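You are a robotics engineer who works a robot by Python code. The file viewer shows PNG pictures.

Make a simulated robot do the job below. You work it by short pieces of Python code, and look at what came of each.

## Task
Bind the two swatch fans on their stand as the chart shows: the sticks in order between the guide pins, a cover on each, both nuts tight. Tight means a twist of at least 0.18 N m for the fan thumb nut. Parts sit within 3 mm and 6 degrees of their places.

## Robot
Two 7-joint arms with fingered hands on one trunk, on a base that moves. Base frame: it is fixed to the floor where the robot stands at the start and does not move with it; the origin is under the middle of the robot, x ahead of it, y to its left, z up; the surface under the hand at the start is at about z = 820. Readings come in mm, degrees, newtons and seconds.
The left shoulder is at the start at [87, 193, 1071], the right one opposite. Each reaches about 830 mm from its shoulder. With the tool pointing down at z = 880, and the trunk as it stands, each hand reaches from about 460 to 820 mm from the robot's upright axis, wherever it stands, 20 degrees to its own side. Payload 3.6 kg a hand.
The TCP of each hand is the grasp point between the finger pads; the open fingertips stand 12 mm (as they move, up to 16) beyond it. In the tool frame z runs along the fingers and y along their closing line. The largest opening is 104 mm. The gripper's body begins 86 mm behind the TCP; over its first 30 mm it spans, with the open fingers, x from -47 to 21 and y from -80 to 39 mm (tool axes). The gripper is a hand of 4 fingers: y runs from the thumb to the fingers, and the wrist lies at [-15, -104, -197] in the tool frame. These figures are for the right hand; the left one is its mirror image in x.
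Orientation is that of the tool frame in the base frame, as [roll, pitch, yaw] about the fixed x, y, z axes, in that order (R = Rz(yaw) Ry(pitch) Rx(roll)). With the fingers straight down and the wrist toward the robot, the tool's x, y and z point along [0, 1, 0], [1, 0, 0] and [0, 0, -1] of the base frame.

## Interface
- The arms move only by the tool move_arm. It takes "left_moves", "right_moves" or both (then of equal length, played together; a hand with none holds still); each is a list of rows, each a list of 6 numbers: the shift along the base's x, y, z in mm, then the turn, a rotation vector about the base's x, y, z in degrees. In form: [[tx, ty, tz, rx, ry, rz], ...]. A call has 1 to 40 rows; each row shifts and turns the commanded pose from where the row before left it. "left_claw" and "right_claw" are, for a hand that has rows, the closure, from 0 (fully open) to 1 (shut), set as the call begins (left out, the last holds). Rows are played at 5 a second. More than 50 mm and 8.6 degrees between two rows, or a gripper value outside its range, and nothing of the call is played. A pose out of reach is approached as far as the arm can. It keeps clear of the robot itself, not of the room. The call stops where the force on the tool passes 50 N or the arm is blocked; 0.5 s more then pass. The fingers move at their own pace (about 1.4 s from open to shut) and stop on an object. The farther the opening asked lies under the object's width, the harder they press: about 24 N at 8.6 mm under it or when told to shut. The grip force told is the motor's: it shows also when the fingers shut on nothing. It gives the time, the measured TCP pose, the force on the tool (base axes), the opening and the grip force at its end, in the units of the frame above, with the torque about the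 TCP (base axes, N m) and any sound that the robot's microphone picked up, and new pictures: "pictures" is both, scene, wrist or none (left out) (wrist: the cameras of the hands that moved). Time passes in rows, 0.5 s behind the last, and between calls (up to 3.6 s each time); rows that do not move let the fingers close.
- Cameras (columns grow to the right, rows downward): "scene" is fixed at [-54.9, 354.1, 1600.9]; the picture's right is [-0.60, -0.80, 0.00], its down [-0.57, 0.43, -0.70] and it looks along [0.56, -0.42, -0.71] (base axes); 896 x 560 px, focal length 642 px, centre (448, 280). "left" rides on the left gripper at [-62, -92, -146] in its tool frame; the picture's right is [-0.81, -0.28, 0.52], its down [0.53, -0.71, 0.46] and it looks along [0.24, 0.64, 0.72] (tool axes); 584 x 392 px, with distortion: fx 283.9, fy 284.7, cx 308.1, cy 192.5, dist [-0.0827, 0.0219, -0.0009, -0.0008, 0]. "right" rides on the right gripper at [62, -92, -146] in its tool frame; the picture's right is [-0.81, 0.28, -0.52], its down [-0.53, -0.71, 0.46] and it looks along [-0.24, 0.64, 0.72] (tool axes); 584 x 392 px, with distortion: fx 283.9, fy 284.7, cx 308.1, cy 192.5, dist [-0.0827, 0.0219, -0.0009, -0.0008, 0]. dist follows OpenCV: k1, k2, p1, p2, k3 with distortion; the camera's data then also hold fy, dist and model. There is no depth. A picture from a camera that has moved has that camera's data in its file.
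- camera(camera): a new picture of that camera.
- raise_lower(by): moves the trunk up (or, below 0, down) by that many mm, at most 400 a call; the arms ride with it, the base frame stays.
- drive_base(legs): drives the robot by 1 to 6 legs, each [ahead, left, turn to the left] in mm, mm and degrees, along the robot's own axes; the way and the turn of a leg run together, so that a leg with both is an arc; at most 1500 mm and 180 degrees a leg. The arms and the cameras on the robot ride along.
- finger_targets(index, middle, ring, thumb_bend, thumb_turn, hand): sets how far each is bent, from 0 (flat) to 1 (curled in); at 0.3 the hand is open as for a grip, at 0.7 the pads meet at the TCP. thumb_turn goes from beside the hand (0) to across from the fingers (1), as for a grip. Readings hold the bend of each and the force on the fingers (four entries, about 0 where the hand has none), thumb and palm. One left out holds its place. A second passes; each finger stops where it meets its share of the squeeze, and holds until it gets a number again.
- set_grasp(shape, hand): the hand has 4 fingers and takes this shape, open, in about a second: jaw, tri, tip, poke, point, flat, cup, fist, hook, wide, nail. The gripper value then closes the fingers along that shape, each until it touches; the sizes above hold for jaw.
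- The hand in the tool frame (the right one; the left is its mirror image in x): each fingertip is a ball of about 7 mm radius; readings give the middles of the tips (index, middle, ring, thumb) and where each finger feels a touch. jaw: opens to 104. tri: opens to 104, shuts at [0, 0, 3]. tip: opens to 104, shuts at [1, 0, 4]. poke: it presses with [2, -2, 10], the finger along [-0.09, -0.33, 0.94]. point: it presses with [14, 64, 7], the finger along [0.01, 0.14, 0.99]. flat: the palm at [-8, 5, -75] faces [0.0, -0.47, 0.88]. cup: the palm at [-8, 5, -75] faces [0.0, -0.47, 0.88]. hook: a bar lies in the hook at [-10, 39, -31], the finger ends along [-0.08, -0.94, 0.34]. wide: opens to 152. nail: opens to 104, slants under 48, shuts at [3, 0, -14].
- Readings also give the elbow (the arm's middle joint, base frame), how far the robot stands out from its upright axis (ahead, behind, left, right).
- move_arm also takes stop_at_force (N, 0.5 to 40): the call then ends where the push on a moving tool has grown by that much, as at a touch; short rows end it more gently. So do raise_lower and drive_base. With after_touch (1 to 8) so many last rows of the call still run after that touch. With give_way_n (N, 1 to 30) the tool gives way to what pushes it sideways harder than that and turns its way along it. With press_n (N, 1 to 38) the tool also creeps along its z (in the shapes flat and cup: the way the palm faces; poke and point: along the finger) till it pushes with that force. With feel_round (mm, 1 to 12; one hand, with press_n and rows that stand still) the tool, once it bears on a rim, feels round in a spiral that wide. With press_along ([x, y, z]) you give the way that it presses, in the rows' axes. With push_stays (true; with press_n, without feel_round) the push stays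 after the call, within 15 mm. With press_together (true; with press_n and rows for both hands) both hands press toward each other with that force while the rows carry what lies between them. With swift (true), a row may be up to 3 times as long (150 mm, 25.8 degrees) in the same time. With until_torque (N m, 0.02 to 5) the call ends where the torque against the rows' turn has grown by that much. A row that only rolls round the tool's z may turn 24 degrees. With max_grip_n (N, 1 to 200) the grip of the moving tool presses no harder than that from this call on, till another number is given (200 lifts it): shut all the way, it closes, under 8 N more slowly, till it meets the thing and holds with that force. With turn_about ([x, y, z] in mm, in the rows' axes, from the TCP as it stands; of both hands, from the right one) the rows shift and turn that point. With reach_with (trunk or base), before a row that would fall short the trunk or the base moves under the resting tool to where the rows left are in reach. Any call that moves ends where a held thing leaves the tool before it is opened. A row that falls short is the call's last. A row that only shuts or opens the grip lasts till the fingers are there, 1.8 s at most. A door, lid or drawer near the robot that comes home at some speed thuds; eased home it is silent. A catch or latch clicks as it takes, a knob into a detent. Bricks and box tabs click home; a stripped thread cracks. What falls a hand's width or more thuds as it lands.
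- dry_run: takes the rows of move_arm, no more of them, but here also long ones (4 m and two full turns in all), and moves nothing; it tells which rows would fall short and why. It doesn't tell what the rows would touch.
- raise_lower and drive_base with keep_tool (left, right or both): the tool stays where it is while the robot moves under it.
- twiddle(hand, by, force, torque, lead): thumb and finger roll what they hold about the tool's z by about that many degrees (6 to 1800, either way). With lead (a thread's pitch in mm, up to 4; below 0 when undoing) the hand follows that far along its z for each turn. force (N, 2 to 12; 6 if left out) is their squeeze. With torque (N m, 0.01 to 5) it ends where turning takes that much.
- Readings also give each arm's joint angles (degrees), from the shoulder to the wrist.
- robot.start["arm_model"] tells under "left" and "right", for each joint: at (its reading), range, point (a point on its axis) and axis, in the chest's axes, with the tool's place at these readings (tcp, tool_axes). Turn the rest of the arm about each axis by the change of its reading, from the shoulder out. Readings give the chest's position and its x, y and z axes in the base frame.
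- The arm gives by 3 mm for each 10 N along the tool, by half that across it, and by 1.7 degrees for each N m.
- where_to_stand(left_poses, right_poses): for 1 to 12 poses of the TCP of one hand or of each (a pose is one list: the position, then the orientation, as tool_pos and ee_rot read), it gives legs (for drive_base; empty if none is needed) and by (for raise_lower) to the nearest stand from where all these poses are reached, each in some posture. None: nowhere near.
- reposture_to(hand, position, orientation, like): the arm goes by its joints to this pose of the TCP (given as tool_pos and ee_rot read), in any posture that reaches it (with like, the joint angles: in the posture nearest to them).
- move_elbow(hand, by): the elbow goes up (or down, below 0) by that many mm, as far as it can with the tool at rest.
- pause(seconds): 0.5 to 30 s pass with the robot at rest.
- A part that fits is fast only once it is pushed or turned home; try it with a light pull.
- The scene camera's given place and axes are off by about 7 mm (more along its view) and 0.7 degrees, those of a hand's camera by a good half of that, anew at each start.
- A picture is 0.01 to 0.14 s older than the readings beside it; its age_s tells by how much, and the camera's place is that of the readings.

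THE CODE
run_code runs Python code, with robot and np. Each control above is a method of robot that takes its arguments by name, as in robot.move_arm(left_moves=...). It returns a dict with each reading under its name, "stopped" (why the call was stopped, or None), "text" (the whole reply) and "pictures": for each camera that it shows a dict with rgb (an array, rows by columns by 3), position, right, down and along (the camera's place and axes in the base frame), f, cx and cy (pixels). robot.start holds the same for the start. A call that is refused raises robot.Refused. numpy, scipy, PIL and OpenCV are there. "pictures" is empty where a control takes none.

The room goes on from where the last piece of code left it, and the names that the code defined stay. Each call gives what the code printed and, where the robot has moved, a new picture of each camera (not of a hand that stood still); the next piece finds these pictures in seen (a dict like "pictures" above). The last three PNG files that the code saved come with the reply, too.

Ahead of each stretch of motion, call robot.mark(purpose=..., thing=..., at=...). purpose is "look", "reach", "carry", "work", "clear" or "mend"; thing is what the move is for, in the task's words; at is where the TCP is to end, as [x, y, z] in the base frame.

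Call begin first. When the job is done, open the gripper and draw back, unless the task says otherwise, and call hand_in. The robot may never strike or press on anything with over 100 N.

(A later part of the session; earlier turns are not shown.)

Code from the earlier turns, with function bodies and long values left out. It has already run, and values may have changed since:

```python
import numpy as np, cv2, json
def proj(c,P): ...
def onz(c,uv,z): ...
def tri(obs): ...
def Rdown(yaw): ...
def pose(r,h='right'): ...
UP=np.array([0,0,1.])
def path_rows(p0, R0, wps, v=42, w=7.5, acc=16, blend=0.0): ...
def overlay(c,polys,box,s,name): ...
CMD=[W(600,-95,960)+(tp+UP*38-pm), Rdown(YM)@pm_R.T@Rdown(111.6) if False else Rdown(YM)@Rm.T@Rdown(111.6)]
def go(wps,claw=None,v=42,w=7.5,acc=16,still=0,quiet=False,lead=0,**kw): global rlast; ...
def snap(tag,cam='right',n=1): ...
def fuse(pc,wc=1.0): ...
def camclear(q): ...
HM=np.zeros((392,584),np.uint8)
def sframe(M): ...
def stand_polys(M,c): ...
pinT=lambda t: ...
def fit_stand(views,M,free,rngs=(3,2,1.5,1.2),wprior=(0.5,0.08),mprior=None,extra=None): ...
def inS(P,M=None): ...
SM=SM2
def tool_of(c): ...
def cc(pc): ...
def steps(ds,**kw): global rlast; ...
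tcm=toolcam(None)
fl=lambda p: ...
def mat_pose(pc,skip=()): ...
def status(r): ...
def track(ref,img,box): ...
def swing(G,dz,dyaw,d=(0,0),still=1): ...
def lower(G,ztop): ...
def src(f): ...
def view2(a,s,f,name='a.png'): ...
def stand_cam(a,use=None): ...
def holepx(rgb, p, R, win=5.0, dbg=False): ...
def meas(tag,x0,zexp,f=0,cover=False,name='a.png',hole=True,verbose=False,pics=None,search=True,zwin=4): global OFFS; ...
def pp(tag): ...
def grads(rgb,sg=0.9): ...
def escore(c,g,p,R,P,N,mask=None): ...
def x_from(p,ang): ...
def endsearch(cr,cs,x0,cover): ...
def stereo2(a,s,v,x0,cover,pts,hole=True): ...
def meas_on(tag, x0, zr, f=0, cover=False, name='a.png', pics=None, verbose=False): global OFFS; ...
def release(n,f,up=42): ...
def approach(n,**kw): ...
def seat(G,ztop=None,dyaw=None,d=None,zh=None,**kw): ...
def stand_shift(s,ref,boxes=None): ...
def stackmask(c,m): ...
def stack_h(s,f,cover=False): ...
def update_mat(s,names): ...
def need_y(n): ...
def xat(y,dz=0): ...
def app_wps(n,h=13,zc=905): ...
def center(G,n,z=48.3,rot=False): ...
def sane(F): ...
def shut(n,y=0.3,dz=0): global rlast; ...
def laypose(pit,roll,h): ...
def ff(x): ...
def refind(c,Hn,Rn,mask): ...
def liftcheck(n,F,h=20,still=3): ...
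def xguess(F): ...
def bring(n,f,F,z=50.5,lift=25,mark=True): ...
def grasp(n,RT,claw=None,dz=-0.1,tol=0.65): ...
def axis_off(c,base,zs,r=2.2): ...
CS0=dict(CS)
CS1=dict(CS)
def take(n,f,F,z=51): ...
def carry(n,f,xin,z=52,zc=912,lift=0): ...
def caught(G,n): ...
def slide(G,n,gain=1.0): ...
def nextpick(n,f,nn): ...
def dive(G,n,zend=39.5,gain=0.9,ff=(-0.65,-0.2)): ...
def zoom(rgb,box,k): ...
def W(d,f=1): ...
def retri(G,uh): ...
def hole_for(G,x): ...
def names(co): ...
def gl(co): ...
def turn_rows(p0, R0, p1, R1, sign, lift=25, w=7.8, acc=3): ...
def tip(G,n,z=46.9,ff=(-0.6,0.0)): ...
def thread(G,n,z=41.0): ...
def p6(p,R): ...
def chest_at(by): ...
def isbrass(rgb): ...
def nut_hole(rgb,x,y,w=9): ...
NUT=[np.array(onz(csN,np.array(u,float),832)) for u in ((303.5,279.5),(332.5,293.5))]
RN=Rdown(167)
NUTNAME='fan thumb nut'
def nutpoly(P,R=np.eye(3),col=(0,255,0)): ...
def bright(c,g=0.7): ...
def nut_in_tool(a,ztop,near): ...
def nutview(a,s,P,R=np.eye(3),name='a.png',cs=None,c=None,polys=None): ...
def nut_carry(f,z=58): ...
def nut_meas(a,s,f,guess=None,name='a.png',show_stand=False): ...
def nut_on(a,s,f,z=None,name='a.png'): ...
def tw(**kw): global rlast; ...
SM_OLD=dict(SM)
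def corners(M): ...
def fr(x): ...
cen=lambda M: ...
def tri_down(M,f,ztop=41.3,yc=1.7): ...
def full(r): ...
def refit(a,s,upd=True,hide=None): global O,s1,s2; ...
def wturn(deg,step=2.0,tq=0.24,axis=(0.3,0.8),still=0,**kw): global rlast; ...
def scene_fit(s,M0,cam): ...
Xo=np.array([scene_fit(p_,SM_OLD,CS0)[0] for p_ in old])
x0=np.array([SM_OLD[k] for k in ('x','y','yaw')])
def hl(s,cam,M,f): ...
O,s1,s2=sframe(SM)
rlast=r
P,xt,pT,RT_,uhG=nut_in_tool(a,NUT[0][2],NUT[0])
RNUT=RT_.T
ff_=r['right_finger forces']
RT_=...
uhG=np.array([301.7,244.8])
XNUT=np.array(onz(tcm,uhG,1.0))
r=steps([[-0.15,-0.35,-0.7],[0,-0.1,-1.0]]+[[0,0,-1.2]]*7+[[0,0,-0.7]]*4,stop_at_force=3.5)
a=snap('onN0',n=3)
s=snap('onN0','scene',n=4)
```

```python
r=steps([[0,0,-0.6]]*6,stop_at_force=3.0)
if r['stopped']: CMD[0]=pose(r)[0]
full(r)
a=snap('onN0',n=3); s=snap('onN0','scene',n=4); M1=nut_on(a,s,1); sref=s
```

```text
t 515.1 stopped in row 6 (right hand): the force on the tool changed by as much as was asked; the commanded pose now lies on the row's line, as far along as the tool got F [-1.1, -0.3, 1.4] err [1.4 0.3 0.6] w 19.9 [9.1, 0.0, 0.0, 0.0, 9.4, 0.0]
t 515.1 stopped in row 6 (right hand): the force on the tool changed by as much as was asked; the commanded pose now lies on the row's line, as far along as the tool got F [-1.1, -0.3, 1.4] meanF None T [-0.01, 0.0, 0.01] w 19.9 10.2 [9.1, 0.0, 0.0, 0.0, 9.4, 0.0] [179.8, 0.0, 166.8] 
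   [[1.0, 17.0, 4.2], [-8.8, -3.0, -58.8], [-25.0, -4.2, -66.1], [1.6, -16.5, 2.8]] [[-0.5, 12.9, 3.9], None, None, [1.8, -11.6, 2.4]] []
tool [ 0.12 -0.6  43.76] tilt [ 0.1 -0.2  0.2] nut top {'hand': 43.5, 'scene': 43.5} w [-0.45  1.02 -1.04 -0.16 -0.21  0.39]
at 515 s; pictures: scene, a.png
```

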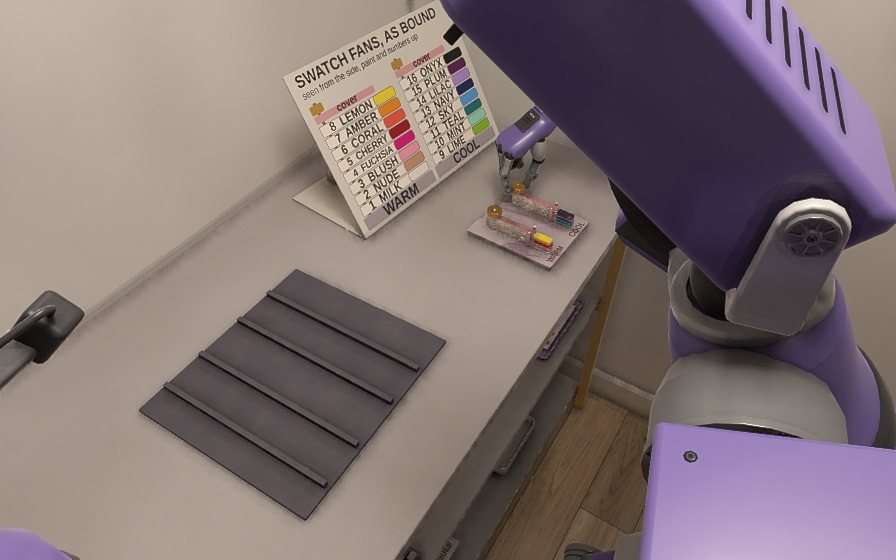

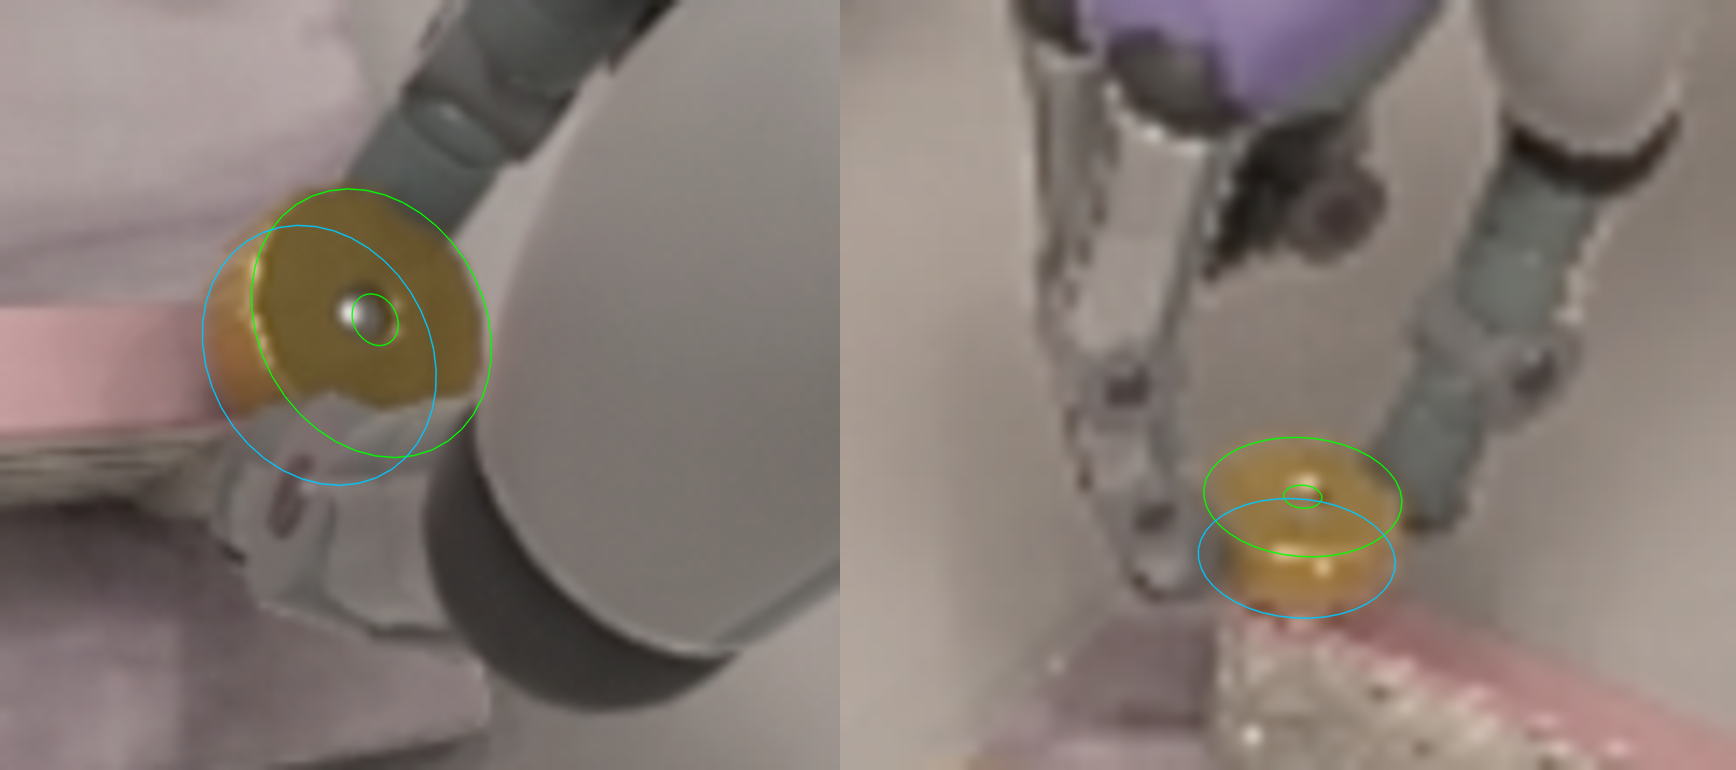

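```python
robot.mark(purpose='work',thing=NUTNAME,at=fl(W([0,0,41.5],1)))
r=tw(by=480,force=6,lead=0.9)
a=snap('twN0',n=2); s=snap('twN0','scene',n=4); M2=nut_on(a,s,1,name='b.png'); print(stand_shift(s,sref))
if r['stopped'] is None and abs(r['right_ee_rot'][2]-167)<3 and np.abs(M2['tool'][:2]-[0,-0.7]).max()<1.6:
    r=tw(by=440,force=6,lead=0.8)
    a=snap('twN0',n=2); s=snap('twN0','scene',n=4); M3=nut_on(a,s,1); print(stand_shift(s,sref))
```

```text
t: 539.5
right_tool_pos: [644.0, -313.5, 873.1]
right_ee_rot: [179.8, 0.0, 166.8]
right_ft_force: [1.3, 0.3, -1.0]
right_wrist_torque: [-0.02, 0.0, 0.02]
right_width: 26.3
right_grasp_force: 0.0
right_finger forces: [0.0, 0.0, 0.1, 0.0, 0.1, 0.1]
right_fingertips: [[6.7, 20.0, 3.6], [-8.9, -3.1, -50.9], [-25.2, -5.8, -59.9], [-6.6, -19.9, 3.0]]
right_joint angles: [-36.9, 86.2, 35.1, 64.7, 142.0, -59.6, -91.5]
fingers rolled: 481.0
strokes: 12
tool [ 0.47 -0.9  42.31] tilt [ 0.  -0.1  0.2] nut top {'hand': 42.25, 'scene': 42.75} w [-0.27  1.19 -1.12 -0.14 -0.11  0.4 ]
[('Lcorner', [-0.03, 0.13]), ('Ncorner', [0.0, -0.0]), ('Rcorner', [0.03, 0.02]), ('coolpins', [-0.0, 0.0]), ('chart', [-0.0, 0.01])]
t: 564.0
right_tool_pos: [643.5, -314.2, 872.1]
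right_ee_rot: [179.8, 0.0, 166.8]
right_ft_force: [0.6, 0.6, 0.5]
right_mean force: [0.35, -0.04, -0.03]
right_wrist_torque: [0.0, -0.01, 0.0]
right_width: 24.5
right_grasp_force: 0.1
right_finger forces: [0.1, 0.0, 0.1, 0.0, 0.0, 0.1]
right_fingertips: [[3.4, 21.5, 5.4], [-8.4, -2.4, -50.3], [-24.7, -6.9, -59.5], [-4.0, -20.3, 3.1]]
right_joint angles: [-37.0, 86.4, 34.7, 64.5, 142.6, -59.4, -91.9]
fingers rolled: 438.0
strokes: 11
tool [-0.5  -3.86 43.4 ] tilt [ 0.1 -0.1 -0.2] nut top {'hand': 40.0, 'scene': 41.25} w [-0.38 -0.72  0.26 -0.15 -0.08 -0.  ]
[('Lcorner', [-0.08, 0.03]), ('Ncorner', [-0.0, 0.0]), ('Rcorner', [-0.0, 0.04]), ('coolpins', [-0.0, 0.02]), ('chart', [0.0, -0.0])]
at 564 s; pictures: scene, right, b.png, a.png
```

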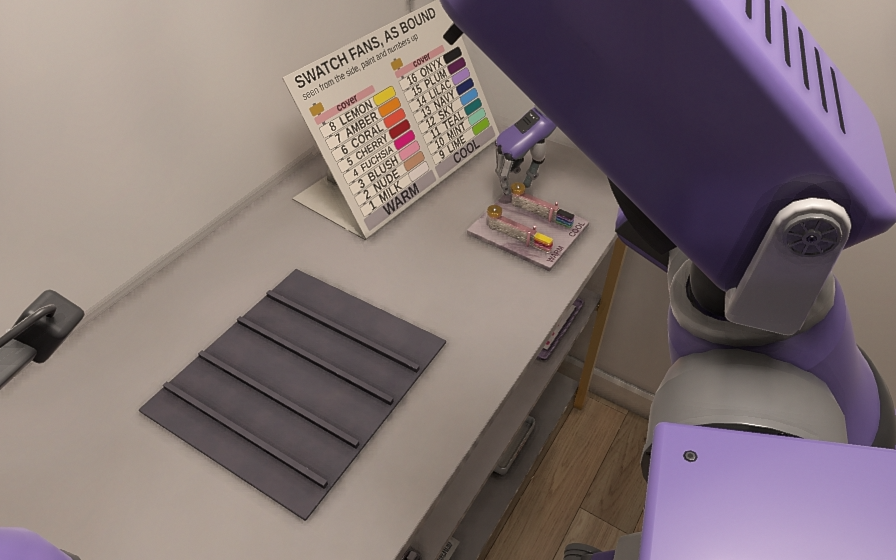

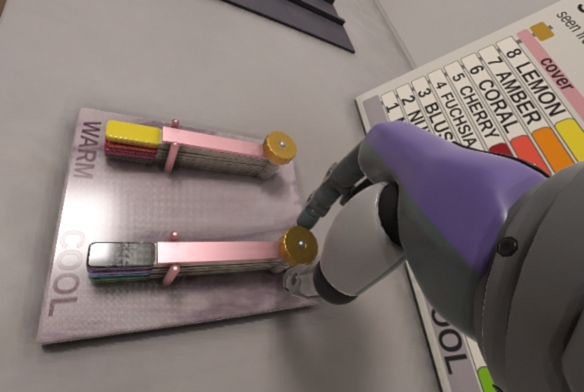

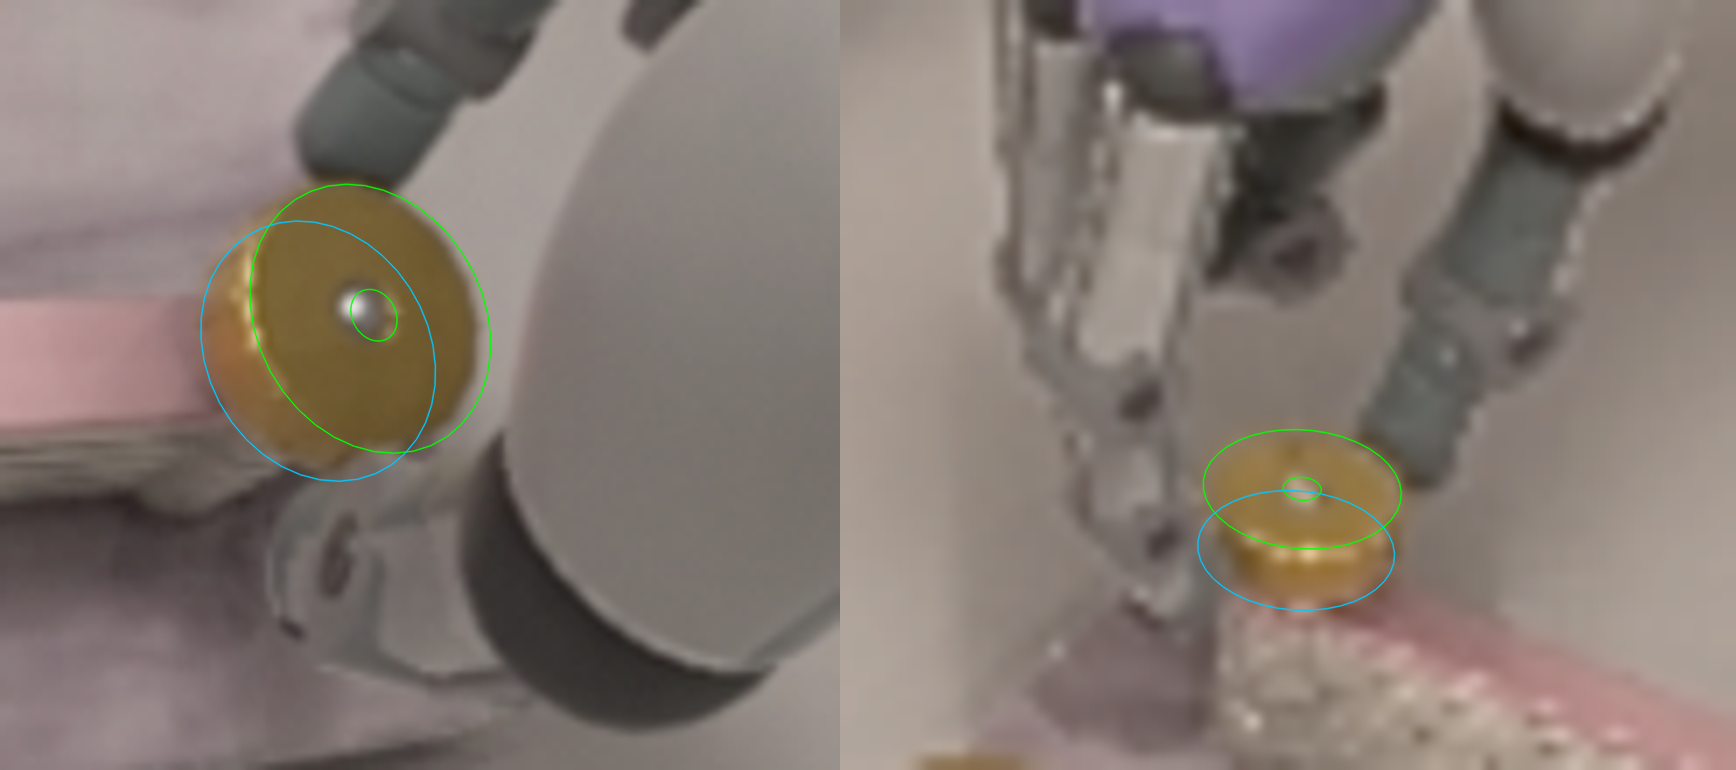

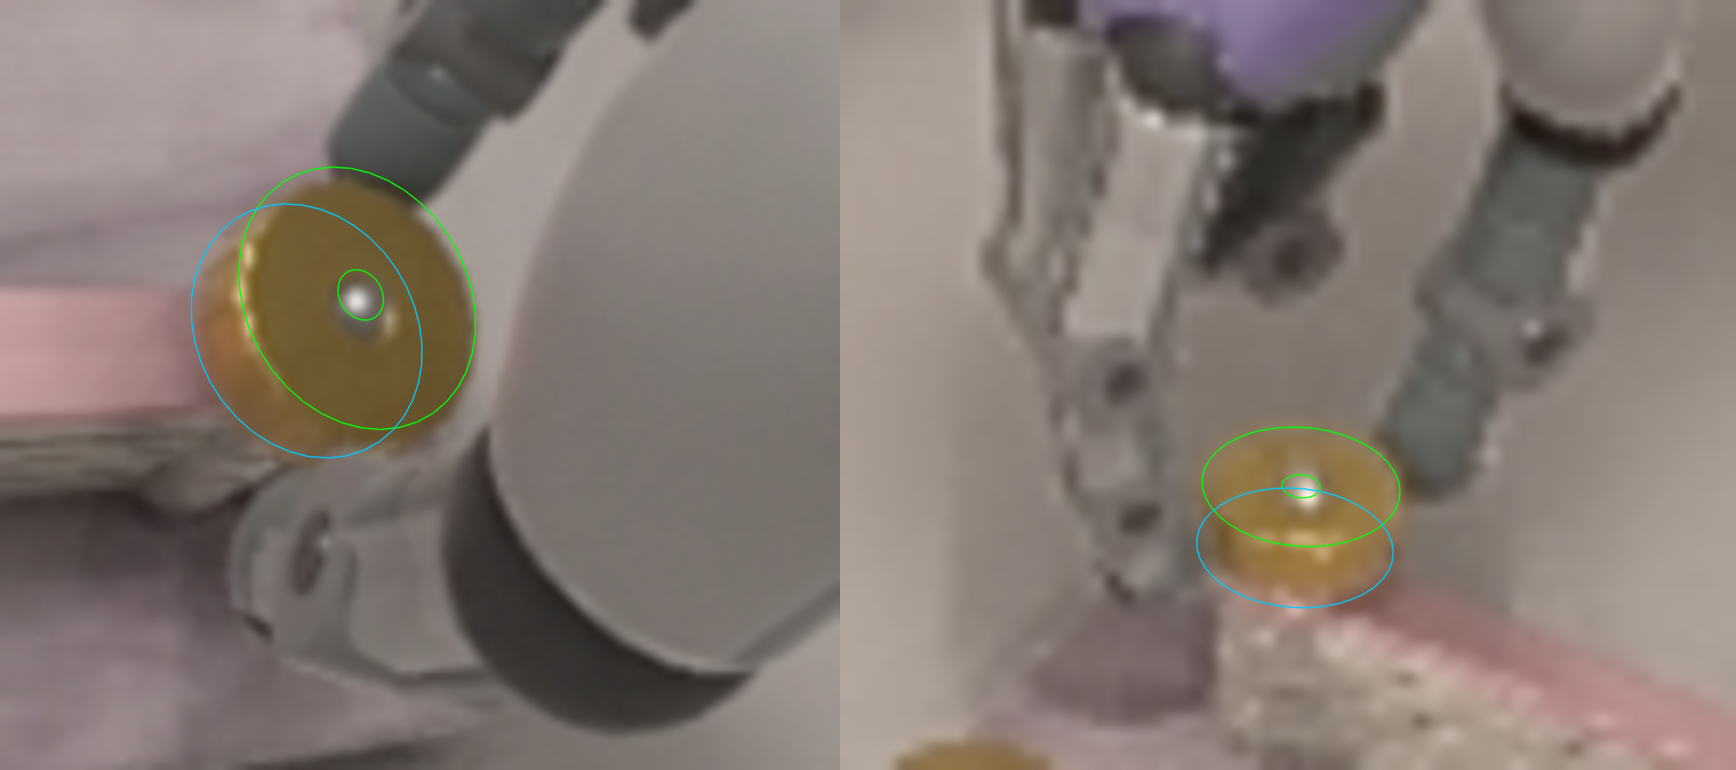

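```python
r=tw(by=120,force=6,lead=0.8)
a=snap('twN0',n=2); s=snap('twN0','scene',n=4); M3=nut_on(a,s,1); print(stand_shift(s,sref))
```

```text
t: 578.9
right_tool_pos: [643.4, -314.2, 871.7]
right_ee_rot: [179.8, 0.0, 166.8]
right_ft_force: [0.3, 0.5, -0.6]
right_mean force: [0.14, 0.16, 0.09]
right_wrist_torque: [-0.03, 0.01, 0.0]
right_width: 23.2
right_grasp_force: 0.0
right_finger forces: [0.0, 0.1, 0.0, 0.0, 0.1, 0.1]
right_fingertips: [[8.3, 19.9, 3.5], [-7.9, -2.7, -50.6], [-24.7, -6.9, -59.5], [-7.6, -19.1, 3.2]]
right_joint angles: [-37.0, 86.4, 34.6, 64.4, 142.7, -59.4, -92.0]
fingers rolled: 119.0
strokes: 6
tool [ 0.62 -3.29 43.95] tilt [ 0.4  0.  -0.4] nut top {'hand': 34.0, 'scene': 38.75} w [ 0.53 -0.34  0.89  0.16 -0.02 -0.18]
[('Lcorner', [-0.0, -0.73]), ('Ncorner', [0.89, 2.47]), ('Rcorner', [3.67, 3.47]), ('coolpins', [-0.01, 0.68]), ('chart', [-0.0, 0.01])]
at 579 s; pictures: scene, a.png
```

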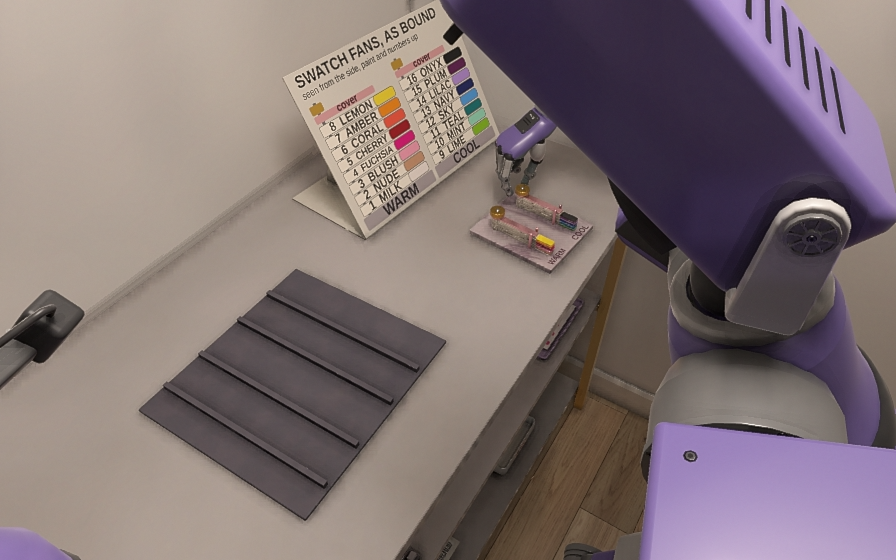

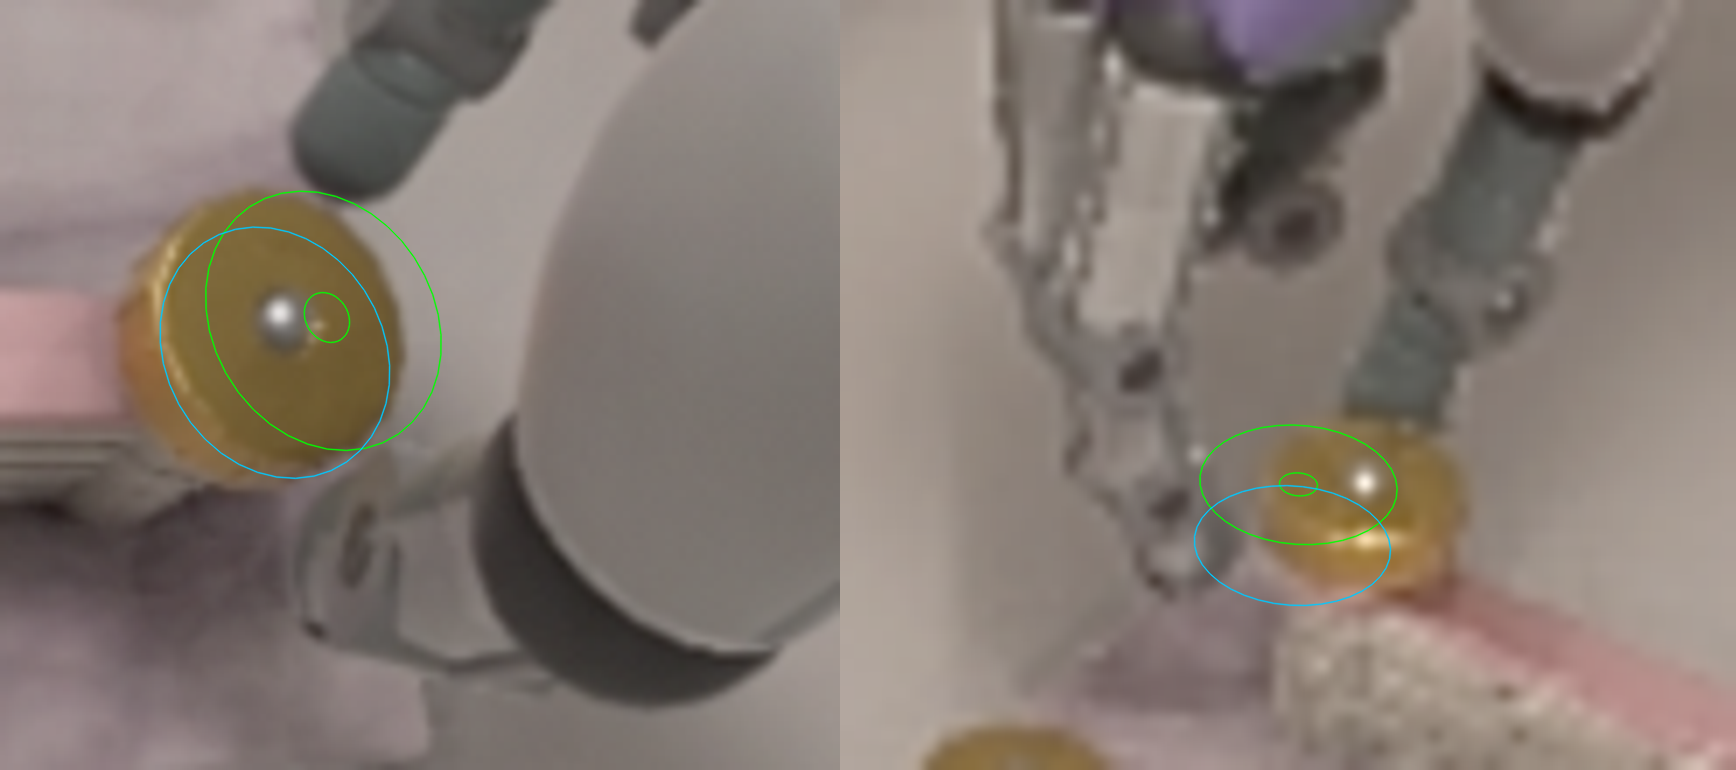

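```python
cs=dict(CS1); cs['rgb']=s['c']['rgb']; fuse(a,0); c=cc(a)
u=proj(cs,W([0,0,36.4],1)).astype(int); us=np.array([u[0]-32+(1365-840)/14-0.5,u[1]-34+482/14-0.5]); uh=np.array([250+281/7-0.5,200+318/7-0.5])
T_=tri([(c,uh),(cs,us)]); dpost=inS(T_[0])+[0,SM['sp'],0]; print(np.round(dpost,1),T_[1])
best=None
for dy in (-1.5,0,1.5):
    M0=dict(SM); sh=dpost[0]*s1+dpost[1]*s2; M0['yaw']+=dy; M0['x']+=sh[0]; M0['y']+=sh[1]
    O_,a_,b_=sframe(M0); e_=(W([0,0,0],1)+sh)-(O_-SM['sp']*b_); M0['x']+=e_[0]; M0['y']+=e_[1]
    xs_,rep=scene_fit(s,M0,CS0); print(np.round(xs_,2),rep)
    if best is None: best=xs_
    if dy==0: best=xs_
xn=x0+best-np.median(Xo,0); SM.update(dict(x=xn[0],y=xn[1],yaw=xn[2])); O,s1,s2=sframe(SM); print(np.round(xn,2),'centre moved',np.round(cen(SM)-cen(SM_OLD),1))
M3=nut_on(a,s,1); overlay(bright(M3['cf']),stand_polys(SM,M3['cf']),(10,90,380,370),4,'b.png')
```

```text
[-9.  -1.1 40.2] [array([-0.25,  0.05]), array([-0.06, -0.06])]
[ 610.38 -241.     16.77] [{'far': (38, -0.31), 'left': (60, -0.08), 'near': (60, -0.08), 'right': (24, -0.41)}]
[ 610.38 -241.     16.78] [{'far': (38, -0.31), 'left': (60, -0.08), 'near': (60, -0.08), 'right': (24, -0.41)}]
[ 610.38 -241.     16.78] [{'far': (38, -0.31), 'left': (60, -0.08), 'near': (60, -0.08), 'right': (24, -0.41)}]
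[ 611.21 -240.83   16.7 ] centre moved [7.  2.6 0. ]
tool [ 8.49 -2.37 43.22] tilt [ 0.1 -0.  -0.2] nut top {'hand': 39.75, 'scene': 41.0} w [-0.43 -0.59  0.59 -0.2  -0.06  0.06]
at 579 s; pictures: a.png, b.png
```

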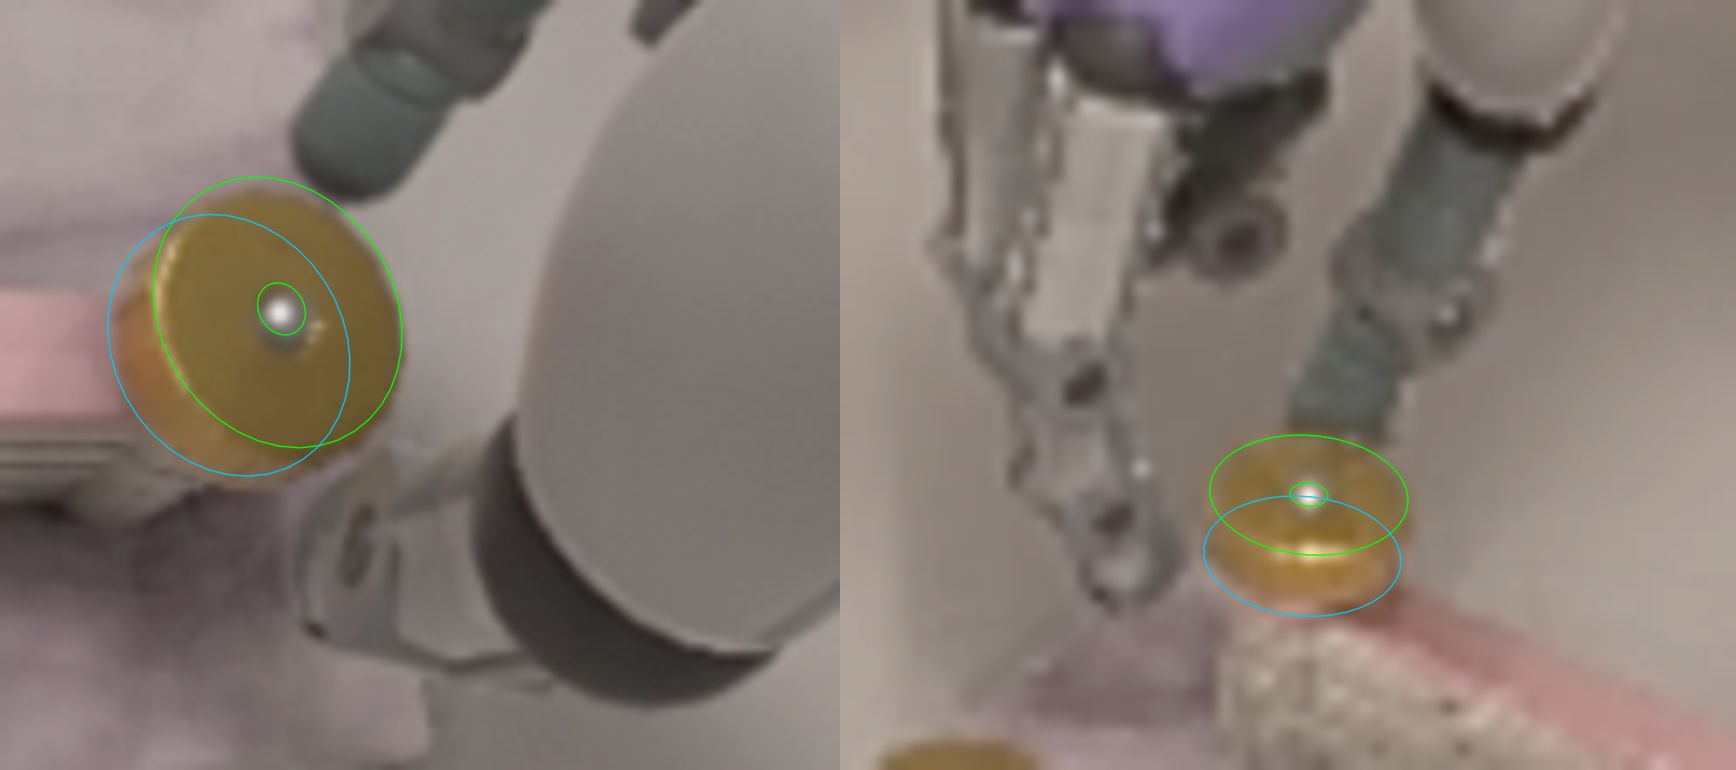

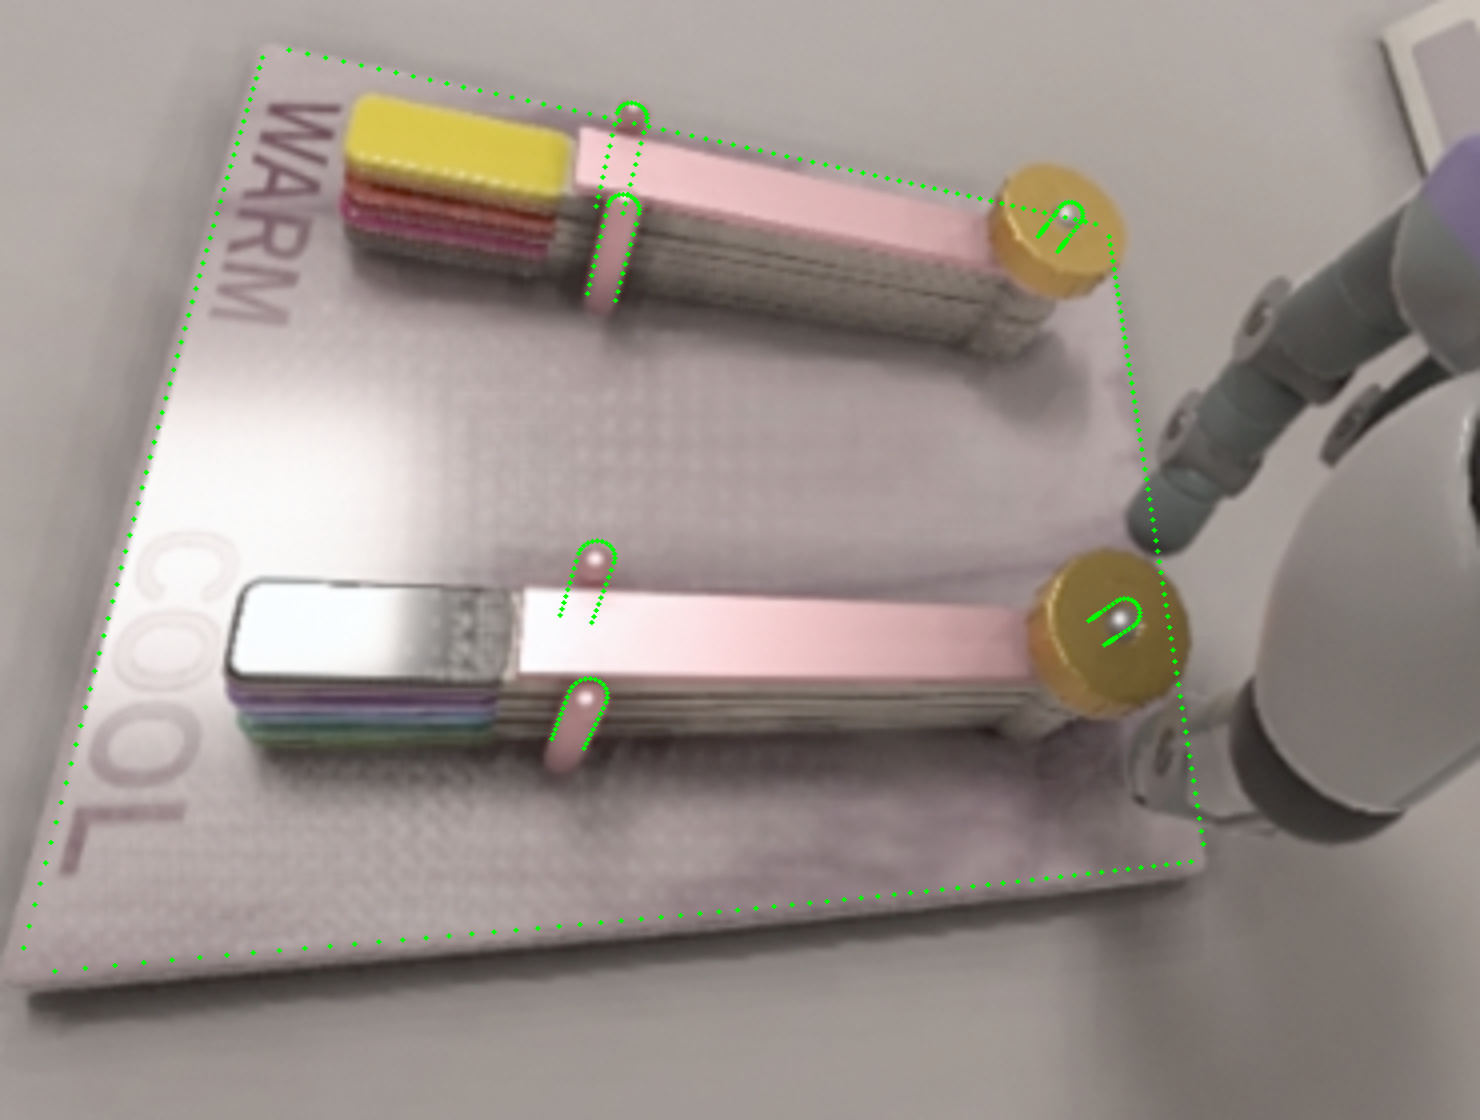

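```python
def stand_cam(a,use=None):
    fuse(a,0); c=cc(a); m=stackmask(c,HM.copy())
    v=dict(c=c,mask=m,zlow=(4,4),use=use or (lambda t:t in ('far','left','near','right') or pinT(t)))
    _,rep,_=fit_stand([v],SM,[],rngs=(4.5,3,2,1.5,1.2)); return v,rep
M3=nut_on(a,s,1,name='b.png')
CMD[0],CMD[1]=pose(rlast); RG_=Rdown(190)
want=-(RG_@np.array([0.2,1.2,0])); d=np.array([want@s1,want@s2,41.0+27])-M3['tool']; dw=d[0]*s1+d[1]*s2+d[2]*UP
wps=[(CMD[0]+UP*13,CMD[1]),(CMD[0]+dw,RG_)]
tx=robot.dry_run(right_moves=path_rows(CMD[0],CMD[1],wps,v=16,w=7,acc=6)+[[0,0,-27,0,0,0]]+[[0,0,0,0,0,-8]]*9)['text']; print(tx)
if tx.startswith('every row'):
    robot.mark(purpose='reach',thing=NUTNAME,at=fl(W([0,0,41.6],1)))
    r=go(wps,v=16,w=7,acc=6,quiet=True); status(r)
    r=robot.set_grasp(shape='tri',hand='right'); rlast=r; status(r); print(np.round(camclear(np.array(r['right_joint angles']))))
    a=snap('overN0',n=3); s=snap('overN0','scene',n=4); M3=nut_on(a,s,1); overlay(bright(M3['cf']),stand_polys(SM,M3['cf']),(60,90,400,392),4,'b.png')
```

```text
tool [ 8.83 -0.92 41.42] tilt [ 0.4 -0.3 -0. ] nut top {'hand': 39.25, 'scene': 41.0} w [-0.97 -0.09 -1.95  0.1  -0.29  0.2 ]
every row is in reach
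right fingertips at the last pose, as now bent (base frame): [[650.0, -301.0, 867.0], [636.0, -325.0, 922.0], [642.0, -342.0, 930.0], [622.0, -333.0, 868.0]]
t 580.6 None q [-39.4, 95.3, 31.7, 54.8, 149.5, -76.4, -112.8] F [0.1, -0.7, -0.2] w 27.4 [0.1, 0.1, 0.1, 0.1, 0.0, 0.0] err [0.7 1.4 0.8]
t 581.5 None q [-39.4, 95.2, 31.7, 54.8, 149.5, -76.4, -112.7] F [-0.6, -0.5, -0.3] w 94.6 [0.0, 0.0, 0.0, 0.0, 0.1, 0.0] err [0.6 1.3 0.6]
[49. 79.]
tool [-0.04 -1.54 70.47] tilt [-0.2 -0.  22.9] nut top {'hand': 41.75, 'scene': 41.25} w [-0.73 -0.29  0.74 -0.09 -0.08  0.07]
at 585 s; pictures: scene, right, a.png, b.png
```

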